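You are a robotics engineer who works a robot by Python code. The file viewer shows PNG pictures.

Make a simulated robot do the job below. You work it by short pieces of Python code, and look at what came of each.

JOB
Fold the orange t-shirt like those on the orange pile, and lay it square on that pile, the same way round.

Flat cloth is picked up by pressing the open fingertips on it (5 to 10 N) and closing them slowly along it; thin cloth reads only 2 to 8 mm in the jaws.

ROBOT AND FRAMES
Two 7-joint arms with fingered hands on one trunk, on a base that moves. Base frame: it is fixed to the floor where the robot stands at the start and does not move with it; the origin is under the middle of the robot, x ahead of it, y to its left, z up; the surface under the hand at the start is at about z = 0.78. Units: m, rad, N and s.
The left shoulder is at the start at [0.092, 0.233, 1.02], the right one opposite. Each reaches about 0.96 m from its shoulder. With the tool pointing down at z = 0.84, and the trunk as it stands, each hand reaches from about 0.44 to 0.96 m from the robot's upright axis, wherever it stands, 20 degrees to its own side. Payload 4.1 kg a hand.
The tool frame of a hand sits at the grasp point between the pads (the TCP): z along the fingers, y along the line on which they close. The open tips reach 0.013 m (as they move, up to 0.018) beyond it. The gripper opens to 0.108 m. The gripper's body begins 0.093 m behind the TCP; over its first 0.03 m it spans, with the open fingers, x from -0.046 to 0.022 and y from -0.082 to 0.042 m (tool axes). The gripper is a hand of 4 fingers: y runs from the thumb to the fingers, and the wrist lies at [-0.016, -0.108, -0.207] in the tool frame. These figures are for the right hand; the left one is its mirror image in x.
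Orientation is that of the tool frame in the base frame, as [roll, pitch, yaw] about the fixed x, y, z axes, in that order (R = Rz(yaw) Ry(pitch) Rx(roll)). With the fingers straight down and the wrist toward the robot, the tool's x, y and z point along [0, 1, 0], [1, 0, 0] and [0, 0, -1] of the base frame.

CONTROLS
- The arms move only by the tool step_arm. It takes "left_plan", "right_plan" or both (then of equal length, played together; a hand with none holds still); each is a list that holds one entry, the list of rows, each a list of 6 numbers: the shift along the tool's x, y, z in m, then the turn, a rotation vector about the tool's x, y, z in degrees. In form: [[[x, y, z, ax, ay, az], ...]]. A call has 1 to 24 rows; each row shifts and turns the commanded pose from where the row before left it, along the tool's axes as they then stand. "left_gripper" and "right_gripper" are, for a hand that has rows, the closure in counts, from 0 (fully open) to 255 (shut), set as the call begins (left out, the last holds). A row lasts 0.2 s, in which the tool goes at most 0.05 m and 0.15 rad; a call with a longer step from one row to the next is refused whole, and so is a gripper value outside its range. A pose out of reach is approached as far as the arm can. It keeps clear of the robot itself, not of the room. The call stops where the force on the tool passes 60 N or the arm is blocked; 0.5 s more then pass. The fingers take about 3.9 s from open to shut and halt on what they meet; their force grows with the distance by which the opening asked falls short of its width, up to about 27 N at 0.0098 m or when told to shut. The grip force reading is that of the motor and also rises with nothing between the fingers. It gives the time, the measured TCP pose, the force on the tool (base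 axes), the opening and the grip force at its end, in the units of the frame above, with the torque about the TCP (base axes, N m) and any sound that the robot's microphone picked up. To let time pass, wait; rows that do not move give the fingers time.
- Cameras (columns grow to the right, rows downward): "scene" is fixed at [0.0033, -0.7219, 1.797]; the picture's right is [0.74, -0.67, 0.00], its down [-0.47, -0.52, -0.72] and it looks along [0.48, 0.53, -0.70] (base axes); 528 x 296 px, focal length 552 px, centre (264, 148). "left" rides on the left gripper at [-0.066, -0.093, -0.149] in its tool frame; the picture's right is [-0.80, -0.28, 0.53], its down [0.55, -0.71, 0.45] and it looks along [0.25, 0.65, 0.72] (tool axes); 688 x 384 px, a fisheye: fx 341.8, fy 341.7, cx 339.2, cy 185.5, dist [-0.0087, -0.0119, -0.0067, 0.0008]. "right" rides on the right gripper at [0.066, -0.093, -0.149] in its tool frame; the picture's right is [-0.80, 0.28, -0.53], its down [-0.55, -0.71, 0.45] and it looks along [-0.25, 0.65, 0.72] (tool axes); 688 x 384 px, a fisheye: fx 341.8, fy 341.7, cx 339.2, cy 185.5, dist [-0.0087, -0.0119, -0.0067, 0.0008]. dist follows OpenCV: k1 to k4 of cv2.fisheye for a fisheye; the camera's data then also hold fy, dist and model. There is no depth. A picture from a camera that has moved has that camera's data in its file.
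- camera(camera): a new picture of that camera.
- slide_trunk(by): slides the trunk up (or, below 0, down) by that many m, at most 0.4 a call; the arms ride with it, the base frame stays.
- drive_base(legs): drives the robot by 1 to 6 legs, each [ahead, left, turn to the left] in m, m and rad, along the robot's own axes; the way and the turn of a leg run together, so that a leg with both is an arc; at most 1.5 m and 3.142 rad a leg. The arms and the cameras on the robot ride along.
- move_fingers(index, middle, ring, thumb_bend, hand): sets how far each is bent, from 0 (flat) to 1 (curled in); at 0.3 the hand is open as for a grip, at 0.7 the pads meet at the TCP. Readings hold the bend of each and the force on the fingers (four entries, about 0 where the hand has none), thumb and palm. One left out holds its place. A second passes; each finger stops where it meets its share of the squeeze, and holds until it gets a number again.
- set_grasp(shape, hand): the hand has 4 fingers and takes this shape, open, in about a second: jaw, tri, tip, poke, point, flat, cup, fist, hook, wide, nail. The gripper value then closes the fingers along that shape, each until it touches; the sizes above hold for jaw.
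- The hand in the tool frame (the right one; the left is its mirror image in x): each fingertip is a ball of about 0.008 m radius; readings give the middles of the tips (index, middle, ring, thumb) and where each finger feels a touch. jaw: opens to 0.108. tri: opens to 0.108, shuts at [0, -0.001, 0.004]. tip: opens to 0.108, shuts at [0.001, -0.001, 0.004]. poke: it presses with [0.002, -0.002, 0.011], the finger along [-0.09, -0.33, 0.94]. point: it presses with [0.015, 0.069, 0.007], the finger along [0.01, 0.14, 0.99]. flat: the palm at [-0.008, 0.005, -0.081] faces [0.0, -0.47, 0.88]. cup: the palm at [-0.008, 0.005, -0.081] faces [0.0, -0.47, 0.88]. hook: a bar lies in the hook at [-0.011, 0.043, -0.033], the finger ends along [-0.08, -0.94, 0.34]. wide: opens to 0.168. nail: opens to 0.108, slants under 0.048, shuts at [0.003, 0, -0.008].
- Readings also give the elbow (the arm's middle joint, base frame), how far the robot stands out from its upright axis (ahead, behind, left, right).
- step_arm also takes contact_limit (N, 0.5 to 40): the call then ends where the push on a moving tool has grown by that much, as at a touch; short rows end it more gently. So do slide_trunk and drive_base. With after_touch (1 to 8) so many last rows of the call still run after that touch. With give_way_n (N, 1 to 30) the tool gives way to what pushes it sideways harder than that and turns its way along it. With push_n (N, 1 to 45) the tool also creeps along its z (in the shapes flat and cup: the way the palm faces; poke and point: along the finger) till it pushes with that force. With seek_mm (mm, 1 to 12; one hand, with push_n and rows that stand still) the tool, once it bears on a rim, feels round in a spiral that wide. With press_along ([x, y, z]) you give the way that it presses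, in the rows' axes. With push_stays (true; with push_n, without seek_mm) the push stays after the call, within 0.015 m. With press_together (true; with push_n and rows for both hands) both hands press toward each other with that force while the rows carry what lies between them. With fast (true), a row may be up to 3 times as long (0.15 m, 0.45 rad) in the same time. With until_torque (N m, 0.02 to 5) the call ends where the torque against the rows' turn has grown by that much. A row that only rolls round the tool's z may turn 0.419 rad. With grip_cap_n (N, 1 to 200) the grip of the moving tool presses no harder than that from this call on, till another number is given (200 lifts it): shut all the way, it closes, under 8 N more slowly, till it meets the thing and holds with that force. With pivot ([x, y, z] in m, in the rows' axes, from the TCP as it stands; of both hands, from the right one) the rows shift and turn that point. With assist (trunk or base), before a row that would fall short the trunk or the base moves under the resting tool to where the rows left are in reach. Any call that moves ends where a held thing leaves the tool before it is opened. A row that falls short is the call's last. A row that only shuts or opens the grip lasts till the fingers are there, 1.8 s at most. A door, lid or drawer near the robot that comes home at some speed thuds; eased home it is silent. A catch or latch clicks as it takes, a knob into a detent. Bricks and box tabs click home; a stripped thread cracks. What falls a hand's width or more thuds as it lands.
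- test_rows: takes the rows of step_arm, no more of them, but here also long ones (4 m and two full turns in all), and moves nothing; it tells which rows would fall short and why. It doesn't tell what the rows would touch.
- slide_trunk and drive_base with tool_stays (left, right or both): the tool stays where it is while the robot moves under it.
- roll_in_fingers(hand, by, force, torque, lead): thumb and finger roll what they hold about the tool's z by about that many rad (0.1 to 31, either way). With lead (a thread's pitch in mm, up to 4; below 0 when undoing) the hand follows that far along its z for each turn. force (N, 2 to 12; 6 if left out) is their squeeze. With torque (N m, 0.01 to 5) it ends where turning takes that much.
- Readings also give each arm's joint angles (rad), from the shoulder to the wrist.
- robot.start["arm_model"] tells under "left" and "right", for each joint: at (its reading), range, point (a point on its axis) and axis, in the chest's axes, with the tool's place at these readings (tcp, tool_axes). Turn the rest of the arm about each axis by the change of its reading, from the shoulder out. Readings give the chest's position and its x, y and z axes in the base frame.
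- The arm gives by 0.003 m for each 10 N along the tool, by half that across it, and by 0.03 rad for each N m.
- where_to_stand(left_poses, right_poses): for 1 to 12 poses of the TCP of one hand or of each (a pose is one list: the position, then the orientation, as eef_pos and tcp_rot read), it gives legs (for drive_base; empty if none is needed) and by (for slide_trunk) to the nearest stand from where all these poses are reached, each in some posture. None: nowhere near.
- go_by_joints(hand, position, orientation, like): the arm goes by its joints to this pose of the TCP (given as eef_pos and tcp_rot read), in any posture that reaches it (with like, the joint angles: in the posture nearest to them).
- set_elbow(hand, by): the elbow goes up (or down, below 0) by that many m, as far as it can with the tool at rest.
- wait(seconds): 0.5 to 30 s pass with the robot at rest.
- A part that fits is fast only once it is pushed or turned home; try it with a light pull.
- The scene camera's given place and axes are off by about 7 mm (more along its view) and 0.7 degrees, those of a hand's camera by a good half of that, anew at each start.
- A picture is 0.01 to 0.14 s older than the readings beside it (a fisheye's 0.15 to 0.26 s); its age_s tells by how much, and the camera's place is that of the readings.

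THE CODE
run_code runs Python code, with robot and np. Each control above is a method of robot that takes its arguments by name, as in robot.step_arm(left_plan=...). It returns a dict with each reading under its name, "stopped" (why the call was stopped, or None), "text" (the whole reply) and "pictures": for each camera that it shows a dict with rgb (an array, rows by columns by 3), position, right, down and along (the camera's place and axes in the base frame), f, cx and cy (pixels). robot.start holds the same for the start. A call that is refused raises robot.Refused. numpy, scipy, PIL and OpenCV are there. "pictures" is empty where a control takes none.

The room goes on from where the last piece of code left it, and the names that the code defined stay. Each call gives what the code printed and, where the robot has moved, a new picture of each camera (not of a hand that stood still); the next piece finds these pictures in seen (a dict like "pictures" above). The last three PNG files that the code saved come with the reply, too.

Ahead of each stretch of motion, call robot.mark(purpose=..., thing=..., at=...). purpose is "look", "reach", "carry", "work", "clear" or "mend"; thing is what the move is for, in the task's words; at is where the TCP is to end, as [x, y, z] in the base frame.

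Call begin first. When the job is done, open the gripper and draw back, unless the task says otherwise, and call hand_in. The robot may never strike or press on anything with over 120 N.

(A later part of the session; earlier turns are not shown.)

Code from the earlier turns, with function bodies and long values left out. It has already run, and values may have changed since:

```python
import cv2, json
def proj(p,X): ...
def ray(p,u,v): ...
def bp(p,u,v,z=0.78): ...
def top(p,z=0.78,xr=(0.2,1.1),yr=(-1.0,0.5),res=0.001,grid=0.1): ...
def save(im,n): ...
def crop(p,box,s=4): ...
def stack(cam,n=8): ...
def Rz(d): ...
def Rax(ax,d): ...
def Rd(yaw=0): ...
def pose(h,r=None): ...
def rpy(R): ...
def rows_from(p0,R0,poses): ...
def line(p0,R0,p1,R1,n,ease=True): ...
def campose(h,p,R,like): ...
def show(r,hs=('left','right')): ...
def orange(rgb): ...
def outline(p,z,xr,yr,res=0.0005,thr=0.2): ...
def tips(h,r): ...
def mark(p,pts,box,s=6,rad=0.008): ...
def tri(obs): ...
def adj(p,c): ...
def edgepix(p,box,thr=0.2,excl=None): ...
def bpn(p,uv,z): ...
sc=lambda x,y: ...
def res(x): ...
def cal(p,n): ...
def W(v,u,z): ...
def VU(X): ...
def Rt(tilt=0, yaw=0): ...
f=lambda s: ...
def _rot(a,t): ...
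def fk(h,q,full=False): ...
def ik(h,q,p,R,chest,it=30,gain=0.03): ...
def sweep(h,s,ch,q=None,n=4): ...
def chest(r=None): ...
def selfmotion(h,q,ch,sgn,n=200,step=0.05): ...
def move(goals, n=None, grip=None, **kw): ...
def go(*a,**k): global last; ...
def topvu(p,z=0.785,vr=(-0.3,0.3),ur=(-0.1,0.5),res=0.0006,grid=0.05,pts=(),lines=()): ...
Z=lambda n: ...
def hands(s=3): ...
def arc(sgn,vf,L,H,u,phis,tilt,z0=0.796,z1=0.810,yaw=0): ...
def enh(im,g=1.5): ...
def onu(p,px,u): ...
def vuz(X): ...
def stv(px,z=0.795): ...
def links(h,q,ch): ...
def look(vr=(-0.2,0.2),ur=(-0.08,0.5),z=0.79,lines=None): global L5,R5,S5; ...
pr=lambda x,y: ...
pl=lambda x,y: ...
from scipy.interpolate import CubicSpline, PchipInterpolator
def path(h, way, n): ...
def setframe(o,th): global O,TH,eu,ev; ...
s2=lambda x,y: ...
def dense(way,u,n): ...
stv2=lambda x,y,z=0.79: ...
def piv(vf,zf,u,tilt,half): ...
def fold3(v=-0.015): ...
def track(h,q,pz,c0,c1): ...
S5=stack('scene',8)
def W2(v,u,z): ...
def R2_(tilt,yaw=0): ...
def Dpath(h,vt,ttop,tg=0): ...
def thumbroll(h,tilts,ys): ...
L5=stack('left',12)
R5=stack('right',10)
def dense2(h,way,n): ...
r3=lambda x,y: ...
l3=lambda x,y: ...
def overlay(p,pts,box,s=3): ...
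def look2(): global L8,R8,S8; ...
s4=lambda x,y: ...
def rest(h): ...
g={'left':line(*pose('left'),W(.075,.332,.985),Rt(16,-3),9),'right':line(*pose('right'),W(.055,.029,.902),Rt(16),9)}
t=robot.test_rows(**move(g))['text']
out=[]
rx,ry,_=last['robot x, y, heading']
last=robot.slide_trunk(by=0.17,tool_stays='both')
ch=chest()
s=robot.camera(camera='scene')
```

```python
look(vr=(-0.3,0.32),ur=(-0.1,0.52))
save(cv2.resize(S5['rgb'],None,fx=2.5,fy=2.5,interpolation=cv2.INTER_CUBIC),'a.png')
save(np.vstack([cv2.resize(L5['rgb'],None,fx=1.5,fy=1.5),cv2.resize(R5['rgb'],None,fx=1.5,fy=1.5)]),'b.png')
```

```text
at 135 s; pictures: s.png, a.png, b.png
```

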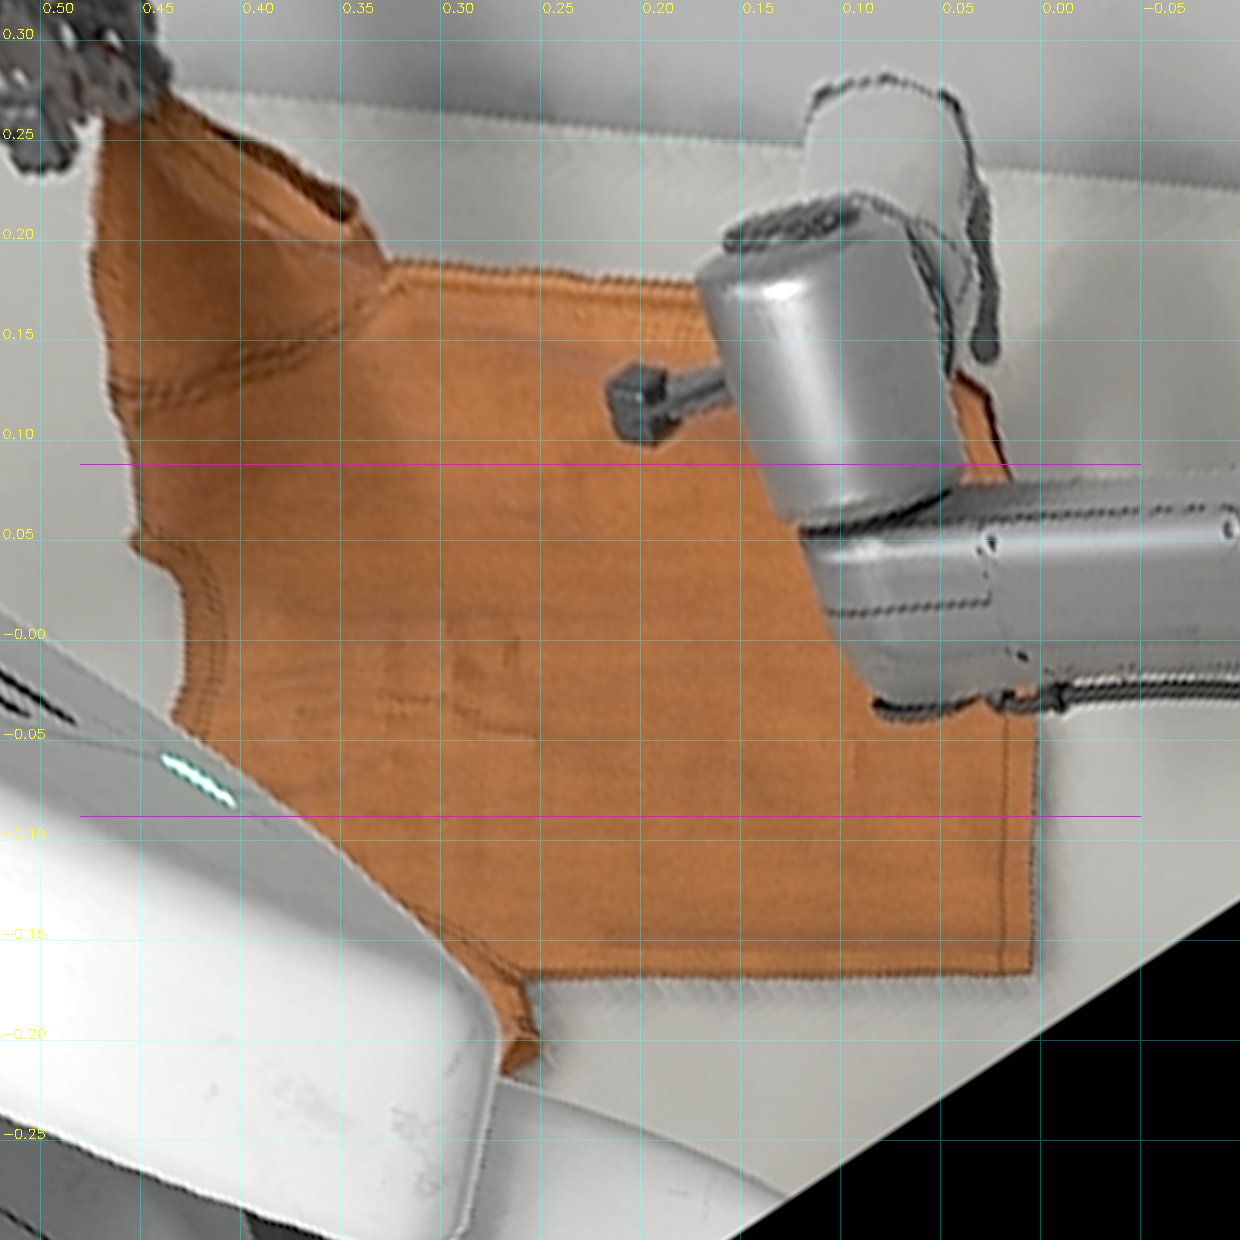

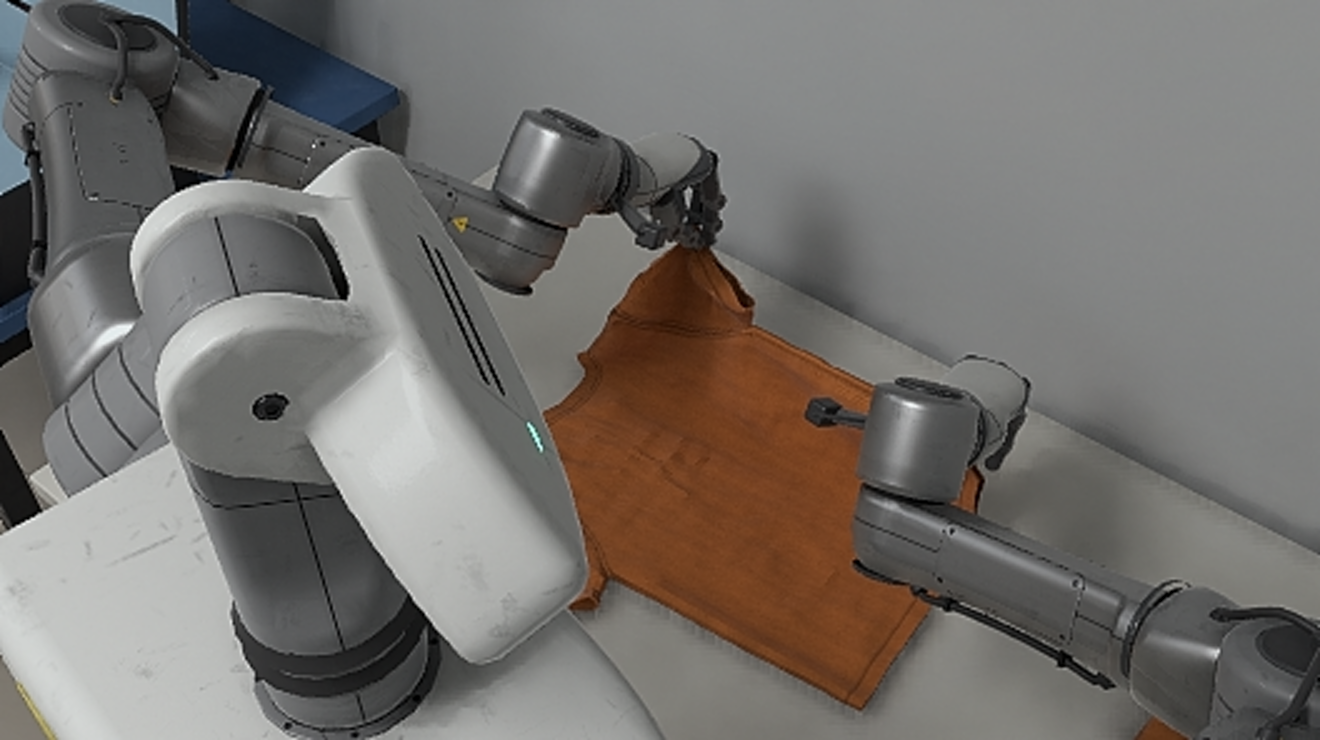

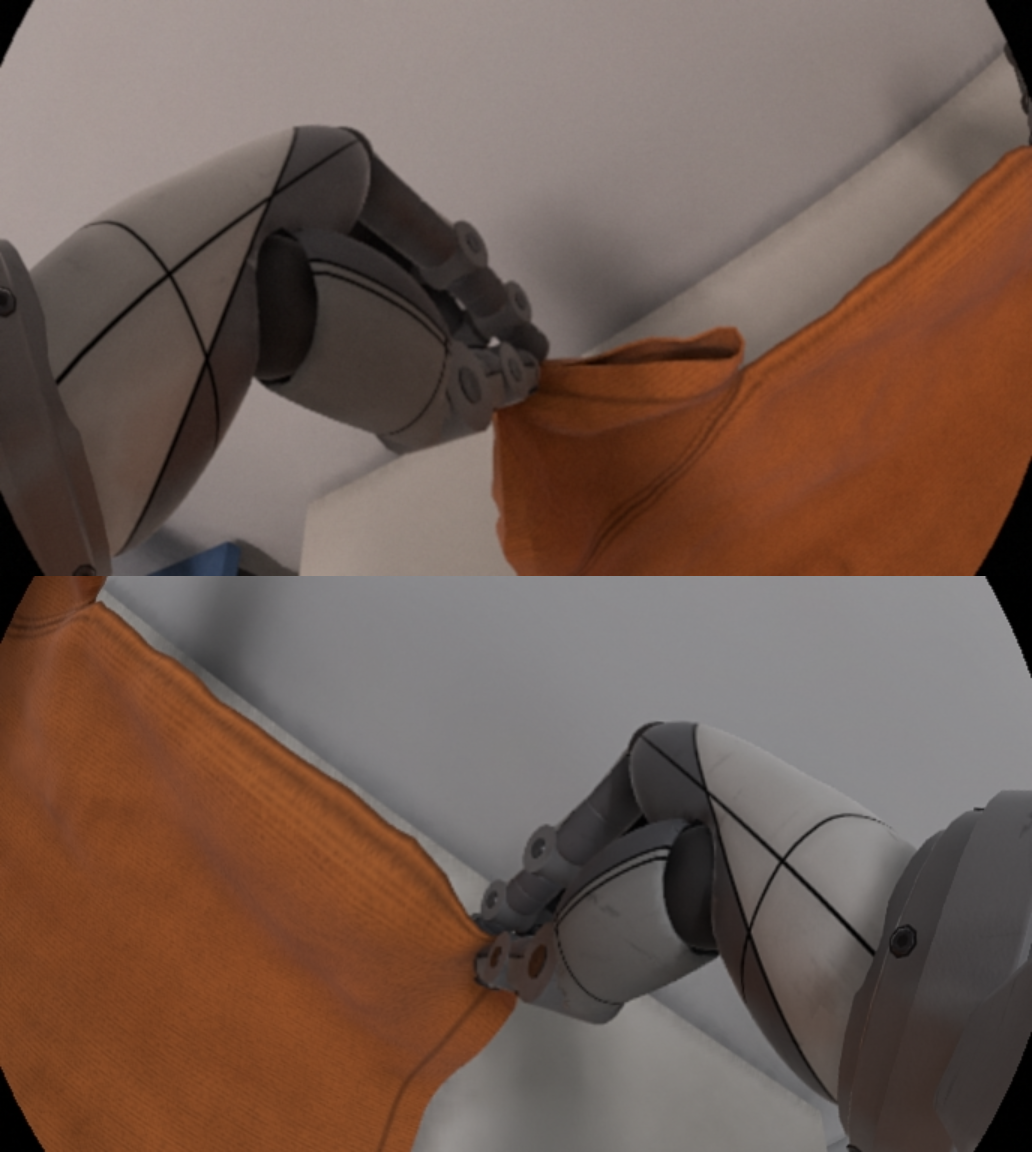

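```python
gL=dense2('left',[(.072,.330,.983,16,-4),(.125,.331,.94,17,-2),(.17,.332,.885,18,0)],9)
gR=dense2('right',[(.045,.029,.900,16,-1),(.09,.028,.862,17,0),(.128,.027,.82,18,0)],9)
print(robot.test_rows(**move({'left':gL,'right':gR}))['text'][:400])
robot.mark(purpose='work',thing='orange t-shirt',at=[float(x) for x in gL[-1][0]])
go({'left':gL,'right':gR})
look(vr=(-0.3,0.32),ur=(-0.1,0.52))
save(np.vstack([cv2.resize(L5['rgb'],None,fx=1.5,fy=1.5),cv2.resize(R5['rgb'],None,fx=1.5,fy=1.5)]),'b.png')
```

```text
every row is in reach
left fingertips at the last pose, as now bent (base frame): [[0.797, 0.027, 0.884], [0.789, 0.044, 0.884], [0.779, 0.059, 0.887], [0.786, 0.03, 0.886]]
right fingertips at the last pose, as now bent (base frame): [[0.823, -0.262, 0.818], [0.828, -0.279, 0.819], [0.826, -0.299, 0.822], [0.815, -0.273, 0.817]]
t 137.8 stopped None
left [0.7846, 0.0332, 0.886] [161.9  -0.2 104.3] F [1.1, 0.4, 0.8] open 0.0 gf 26.8 ff [0.0, 0.1, 0.1, 0.0, 0.1, 0.1] q [0.668, 1.159, -1.159, 1.555, 0.086, -0.696, 1.621] elb [0.317, 0.126, 1.161]
right [0.8195, -0.2731, 0.8215] [162.    0.2 104. ] F [1.3, -0.6, -0.6] open 0.0 gf 26.9 ff [0.0, 0.0, 0.1, 0.1, 0.0, 0.0] q [1.164, 0.058, -1.693, 0.885, 0.169, -0.752, 1.738] elb [0.479, -0.593, 1.108]
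at 138 s; pictures: scene, right, left, s.png, a.png, b.png
```

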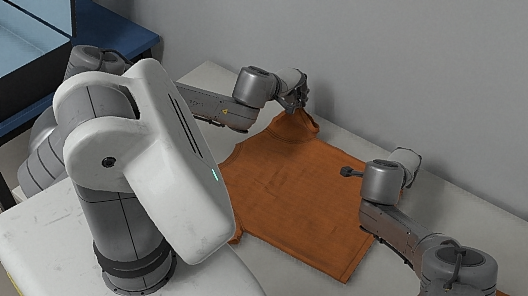

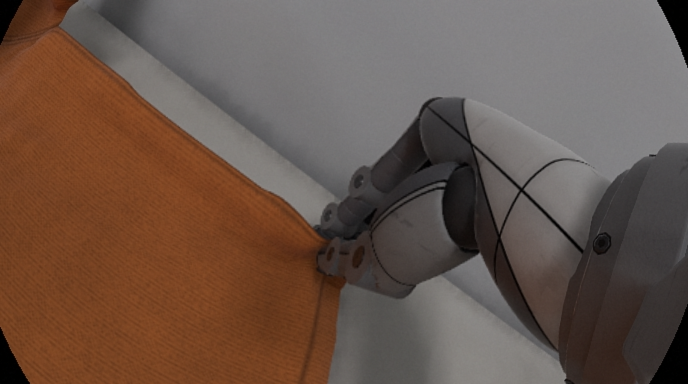

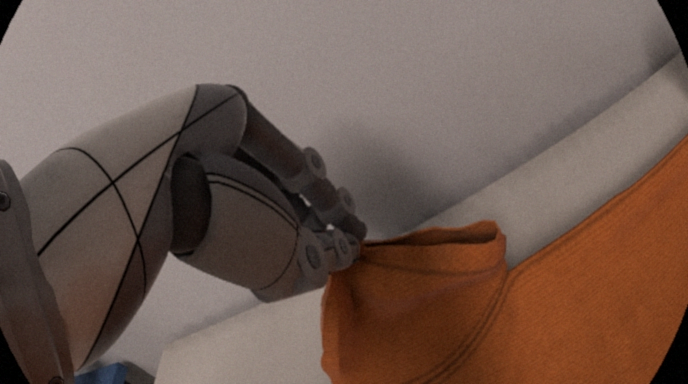

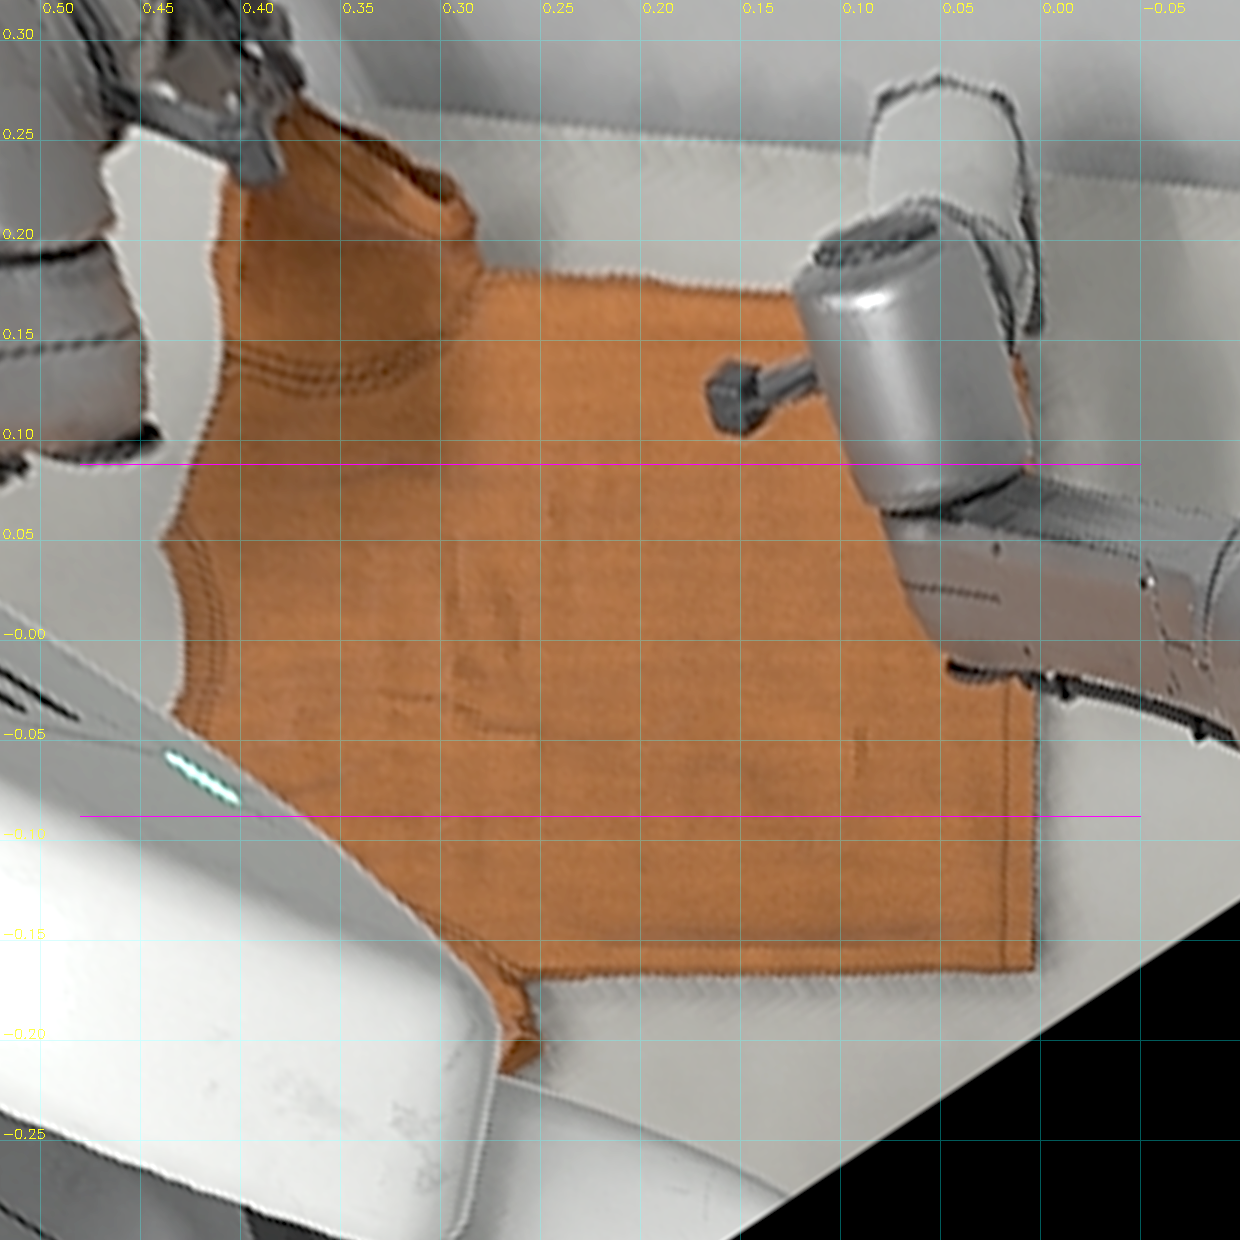

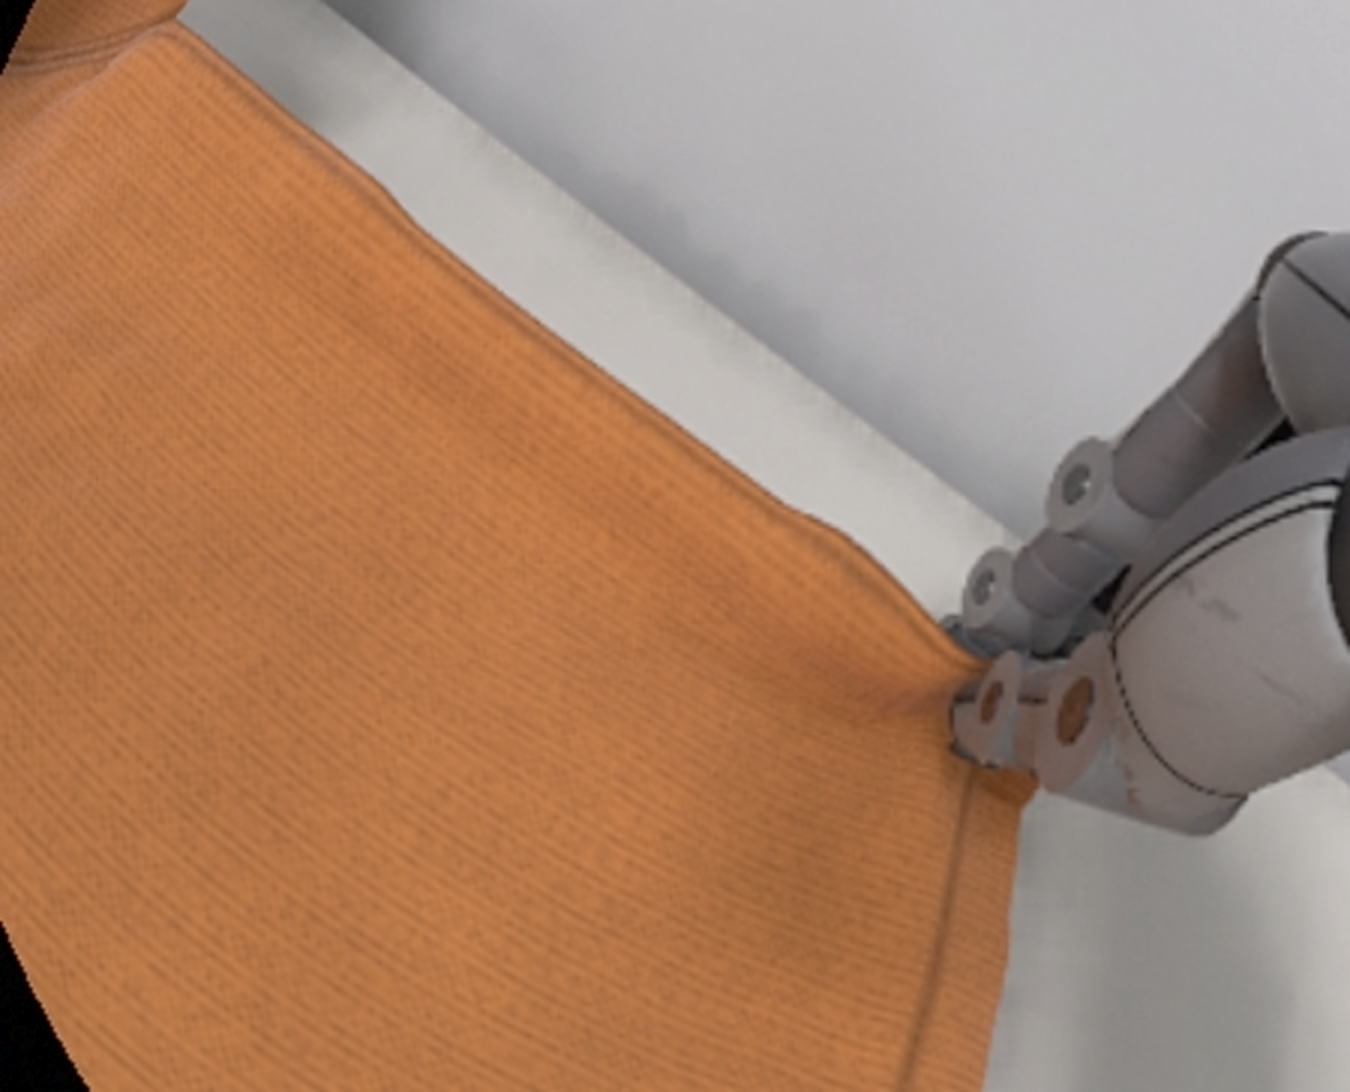

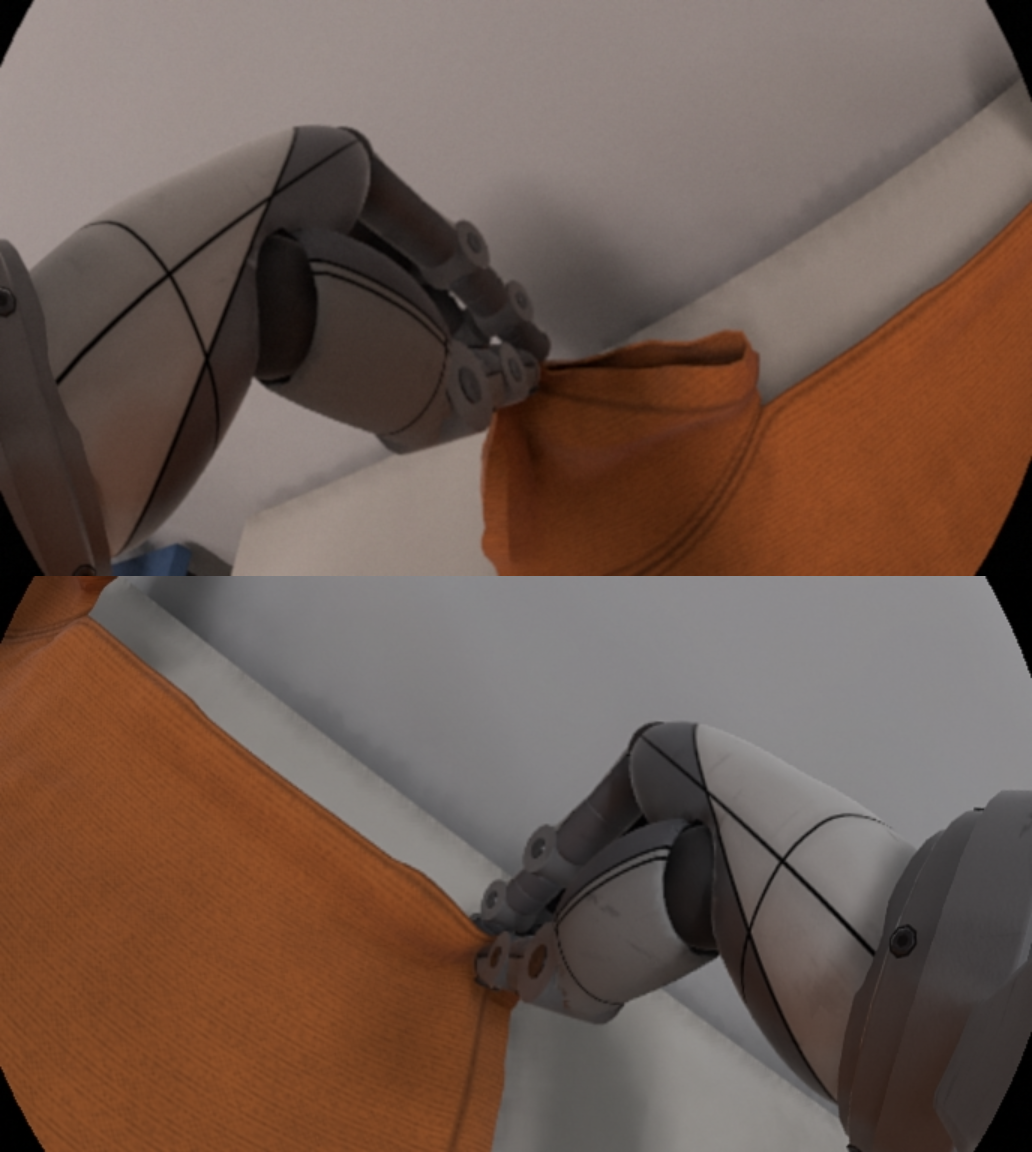

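```python
gL=dense2('left',[(.17,.332,.885,18,0),(.125,.332,.905,23,0),(.07,.332,.905,28,0),(.015,.332,.878,34,0),(-.028,.332,.842,38,0)],14)
gR=dense2('right',[(.128,.027,.82,18,0),(.11,.027,.833,23,0),(.09,.027,.838,28,0),(.072,.027,.832,33,0),(.055,.027,.821,37,0)],14)
print(robot.test_rows(**move({'left':gL,'right':gR}))['text'][:400])
robot.mark(purpose='work',thing='orange t-shirt',at=[float(x) for x in gL[-1][0]])
go({'left':gL,'right':gR})
look(vr=(-0.3,0.32),ur=(-0.1,0.52))
save(np.vstack([cv2.resize(L5['rgb'],None,fx=1.5,fy=1.5),cv2.resize(R5['rgb'],None,fx=1.5,fy=1.5)]),'b.png')
```

```text
every row is in reach
left fingertips at the last pose, as now bent (base frame): [[0.607, -0.022, 0.844], [0.598, -0.004, 0.843], [0.588, 0.011, 0.843], [0.594, -0.018, 0.842]]
right fingertips at the last pose, as now bent (base frame): [[0.752, -0.279, 0.819], [0.758, -0.296, 0.82], [0.755, -0.316, 0.821], [0.746, -0.29, 0.815]]
t 142.1 stopped None
left [0.5937, -0.015, 0.8424] [142.2   0.4 104.3] F [0.7, -0.1, 0.8] open 0.0 gf 26.9 ff [0.0, 0.1, 0.0, 0.1, 0.1, 0.1] q [0.105, 1.175, -1.026, 1.857, -0.873, -1.021, 2.171] elb [0.172, 0.1501, 1.104]
right [0.7492, -0.2903, 0.8208] [143.1   0.1 104.2] F [2.4, -1.2, 0.9] open 0.0 gf 27.0 ff [0.0, 0.0, 0.0, 0.0, 0.1, 0.0] q [0.998, 0.171, -1.733, 1.148, -0.438, -1.054, 2.086] elb [0.458, -0.652, 1.061]
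at 142 s; pictures: scene, right, left, s.png, a.png, b.png
```

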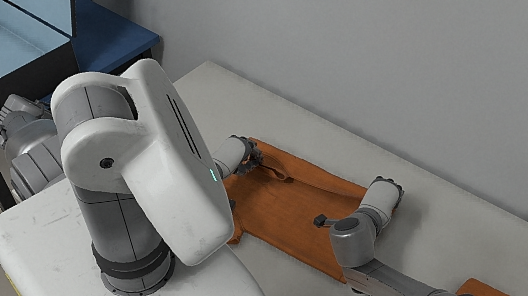

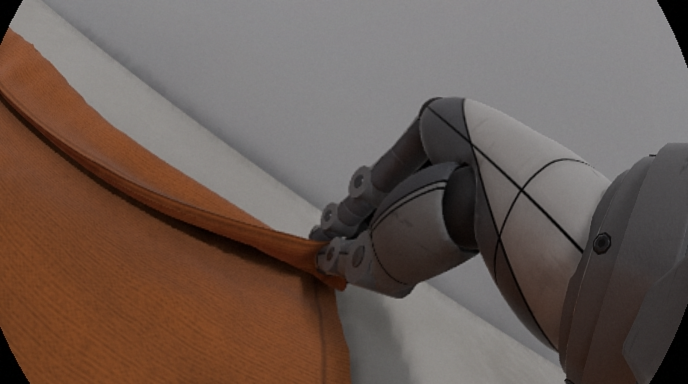

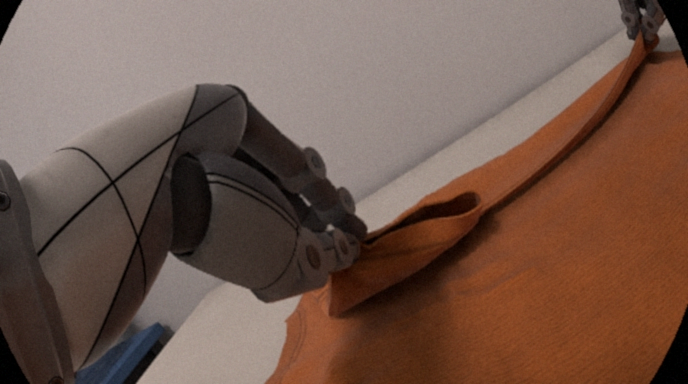

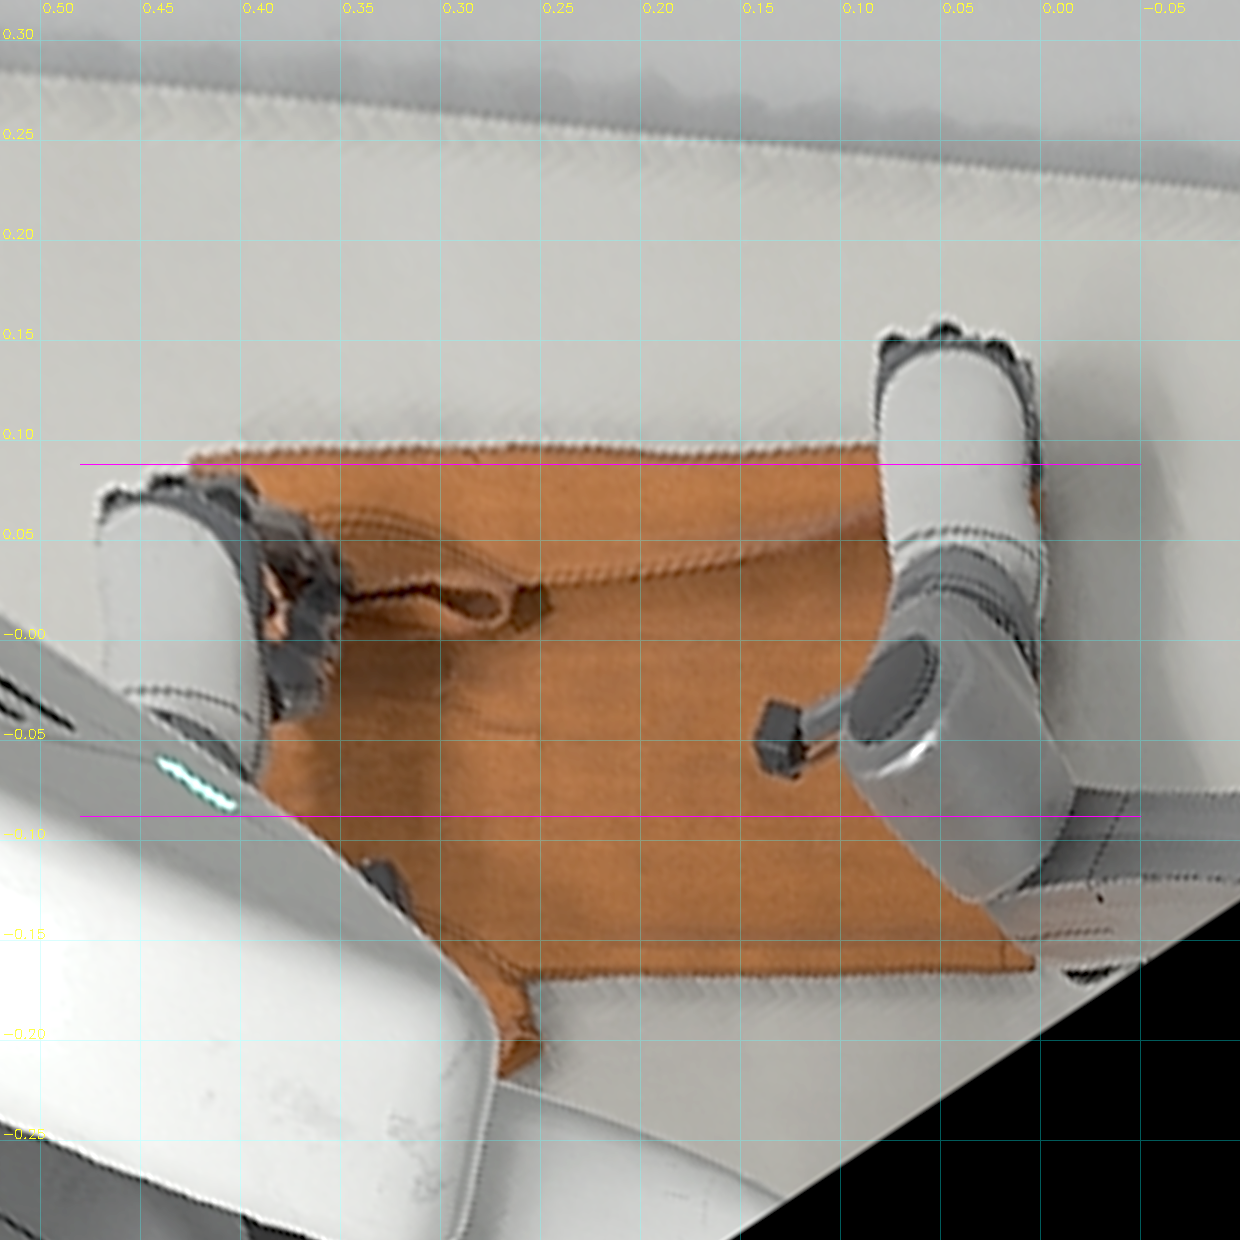

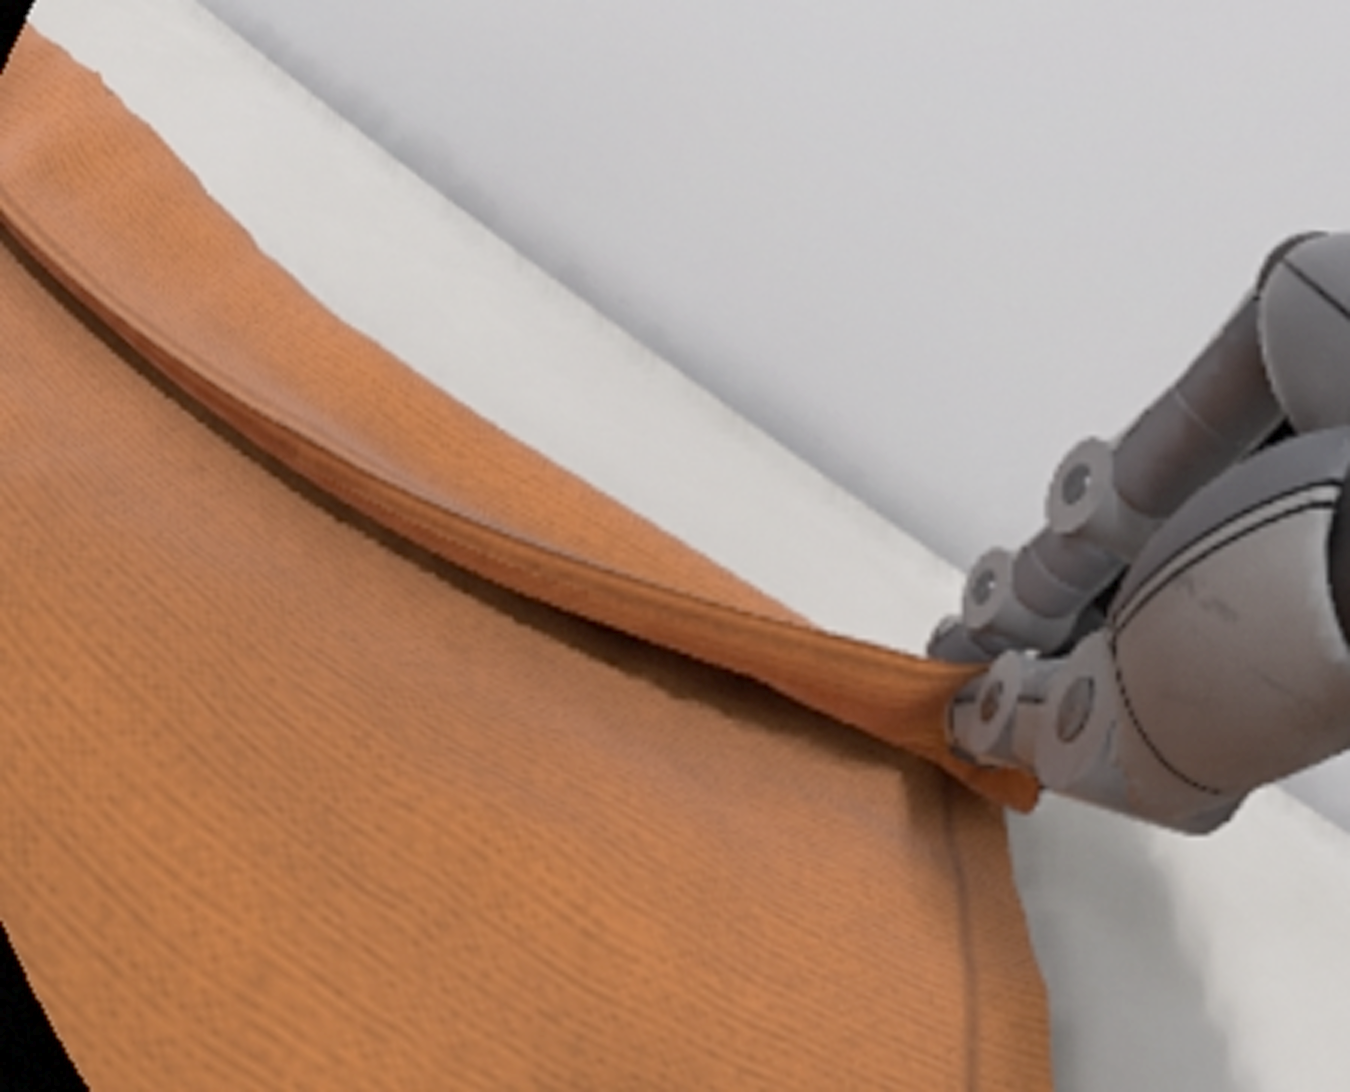

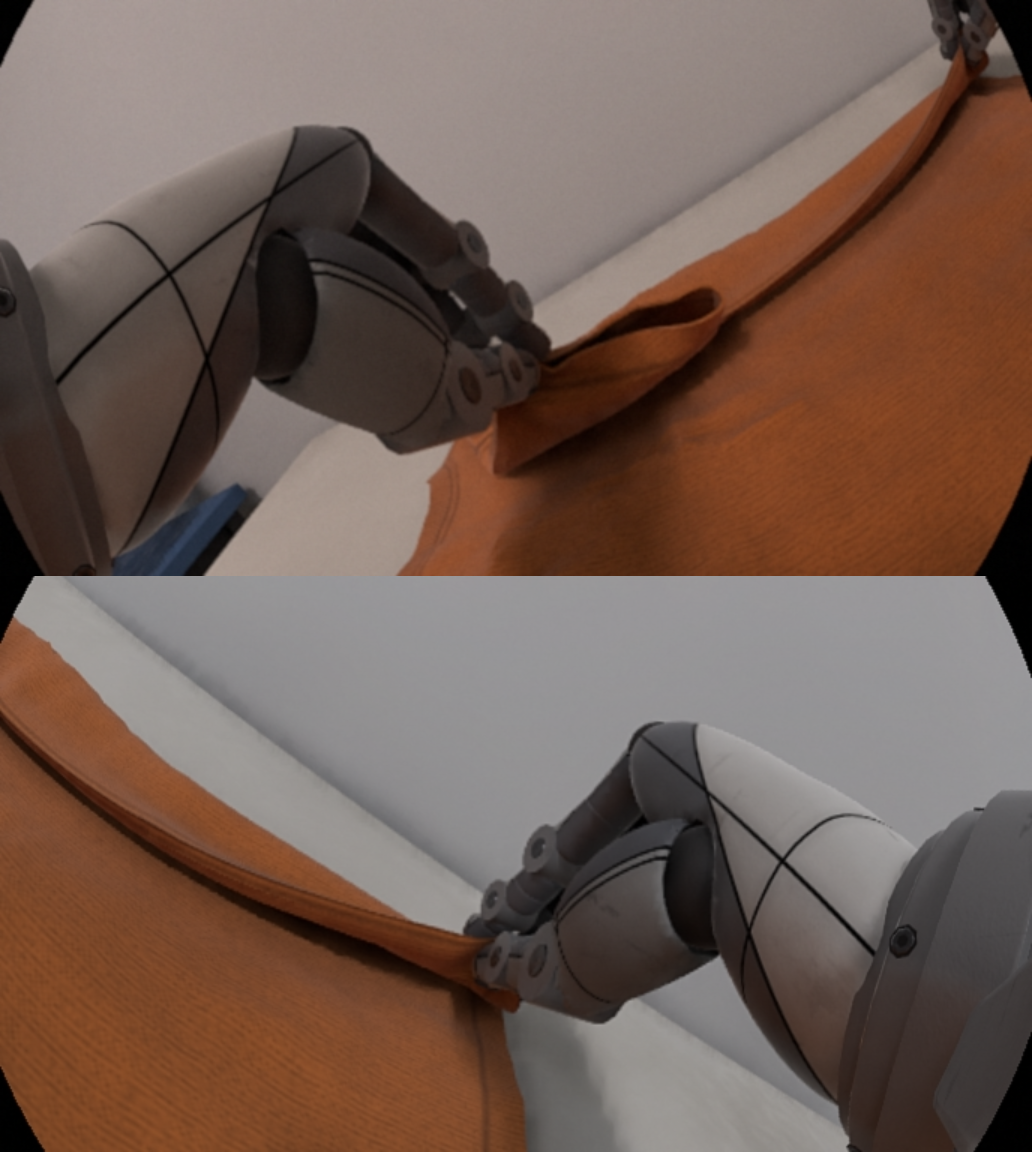

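```python
ch=chest(); 
for h,ps in [('left',[(W(-.052,.332,.825),Rt(38)),(W(-.052,.332,.825),Rt(35))]),('right',[(W(.045,.027,.815),Rt(37)),(W(.045,.027,.815),Rt(35))])]:
    q=np.array(last[h+'_joint angles'])
    print(h,'now',{k:np.round(vuz(v),3) for k,v in links(h,q,ch).items() if k!='ax6'})
    for p,R in ps:
        q2,e,m,el=ik(h,q,p,R,ch,it=40)
        print(h,np.round(q2,2),round(e,4),{k:np.round(vuz(v),3) for k,v in links(h,q2,ch).items() if k!='ax6'})
```

```text
left now {'j6': array([-0.242,  0.35 ,  0.94 ]), 'fore': array([-0.256,  0.386,  0.888]), 'j5': array([-0.341,  0.545,  1.021]), 'elb': array([-0.394,  0.598,  1.102])}
left [-0.01  1.1  -0.93  1.84 -0.95 -0.99  2.13] 0.0 {'j6': array([-0.265,  0.348,  0.922]), 'fore': array([-0.279,  0.383,  0.868]), 'j5': array([-0.372,  0.542,  0.996]), 'elb': array([-0.427,  0.594,  1.077])}
left [ 0.    1.12 -0.93  1.87 -0.87 -0.98  2.08] 0.0 {'j6': array([-0.259,  0.348,  0.933]), 'fore': array([-0.277,  0.38 ,  0.879]), 'j5': array([-0.368,  0.542,  1.004]), 'elb': array([-0.422,  0.597,  1.083])}
right now {'j6': array([-0.157,  0.012,  0.923]), 'fore': array([-0.173, -0.02 ,  0.868]), 'j5': array([-0.253, -0.189,  0.992]), 'elb': array([-0.314, -0.25 ,  1.062])}
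right [ 0.86  0.16 -1.55  1.14 -0.58 -0.99  1.96] 0.0 {'j6': array([-0.166,  0.011,  0.915]), 'fore': array([-0.183, -0.014,  0.857]), 'j5': array([-0.281, -0.188,  0.959]), 'elb': array([-0.346, -0.25 ,  1.023])}
right [ 0.87  0.17 -1.55  1.15 -0.52 -0.99  1.92] 0.0 {'j6': array([-0.162,  0.011,  0.922]), 'fore': array([-0.181, -0.012,  0.864]), 'j5': array([-0.278, -0.188,  0.963]), 'elb': array([-0.343, -0.252,  1.026])}
at 142 s; pictures: none, as the robot has not moved
```

```python
gL=dense2('left',[(-.028,.332,.842,38,0),(-.041,.332,.833,37,0),(-.052,.332,.825,35,0)],4)
gR=dense2('right',[(.055,.027,.821,37,0),(.05,.027,.818,36,0),(.045,.027,.815,35,0)],4)
robot.mark(purpose='work',thing='orange t-shirt',at=[float(x) for x in gL[-1][0]])
go({'left':gL,'right':gR})
Sa=stack('scene',4)
def densef(way,u,n,half):
    a=np.array(way,float); s=np.linspace(0,1,len(a)); f=PchipInterpolator(s,a); o=[]
    for i in range(1,n+1):
        v,z,tl=f(i/n); o.append(piv(v,z,u,tl,half))
    return o
hf=0.0186
bL=[pose('left')]*3+densef([(-.035,.833,35),(-.042,.821,27),(-.056,.812,15),(-.075,.809,5),(-.097,.811,0),(-.125,.83,0),(-.15,.86,0)],.332,16,hf)
bR=[pose('right')]*3+densef([(.062,.823,35),(.053,.816,26),(.037,.811,14),(.018,.809,4),(-.004,.811,0),(-.032,.83,0),(-.06,.86,0)],.027,16,hf)
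bL[:3]=[gL[-1]]*3; bR[:3]=[gR[-1]]*3
print(robot.test_rows(**move({'left':bL,'right':bR}))['text'][:200])
robot.mark(purpose='clear',thing='orange t-shirt',at=[float(x) for x in bL[-1][0]])
go({'left':bL,'right':bR},grip={'left':205,'right':205})
look(vr=(-0.3,0.22),ur=(-0.1,0.52))
save(np.vstack([cv2.resize(L5['rgb'],None,fx=1.5,fy=1.5),cv2.resize(R5['rgb'],None,fx=1.5,fy=1.5)]),'b.png')
save(enh(topvu(cal(Sa,'scene'),z=0.79,vr=(-.2,.2),ur=(-.08,.5),res=0.0005,lines=[[(0.088,-0.05),(0.088,0.48)]])),'a.png')
```

```text
t 143.4 stopped None
left [0.5694, -0.0208, 0.8246] [145.   -0.2 104.2] F [1.0, 1.1, -0.2] open 0.0 gf 27.5 ff [0.0, 0.0, 0.1, 0.0, 0.1, 0.1] q [0.068, 1.169, -1.038, 1.88, -0.864, -1.03, 2.149] elb [0.161, 0.149, 1.101]
right [0.7384, -0.2925, 0.8157] [144.7  -0.2 104.3] F [1.9, -0.8, 0.5] open 0.0 gf 27.0 ff [0.0, 0.0, 0.0, 0.0, 0.0, 0.0] q [0.986, 0.183, -1.726, 1.189, -0.421, -1.059, 2.063] elb [0.456, -0.658, 1.058]
every row is in reach
left fingertips at the last pose, as now bent (base frame): [[0.469, -0.056, 0.859], [0.46, -0.038, 0.86], [0.451, -0.023, 0.864], [0.458, -0.052, 0.864]]
right fingertips at the
t 147.8 stopped None
left [0.457, -0.0491, 0.8646] [179.6   0.  104. ] F [0.4, 0.6, -0.8] open 0.0217 gf 0.1 ff [0.0, 0.1, 0.0, 0.0, 0.1, 0.0] q [0.195, 1.508, -1.176, 2.409, -0.065, -1.073, 1.829] elb [0.173, 0.186, 1.225]
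right [0.619, -0.3239, 0.8635] [179.9   0.2 104.3] F [1.0, 0.5, -1.2] open 0.024 gf 0.0 ff [0.1, 0.0, 0.0, 0.1, 0.0, 0.0] q [1.155, 0.354, -1.614, 1.801, 0.426, -1.326, 1.682] elb [0.497, -0.702, 1.133]
at 148 s; pictures: scene, right, left, s.png, b.png, a.png
```

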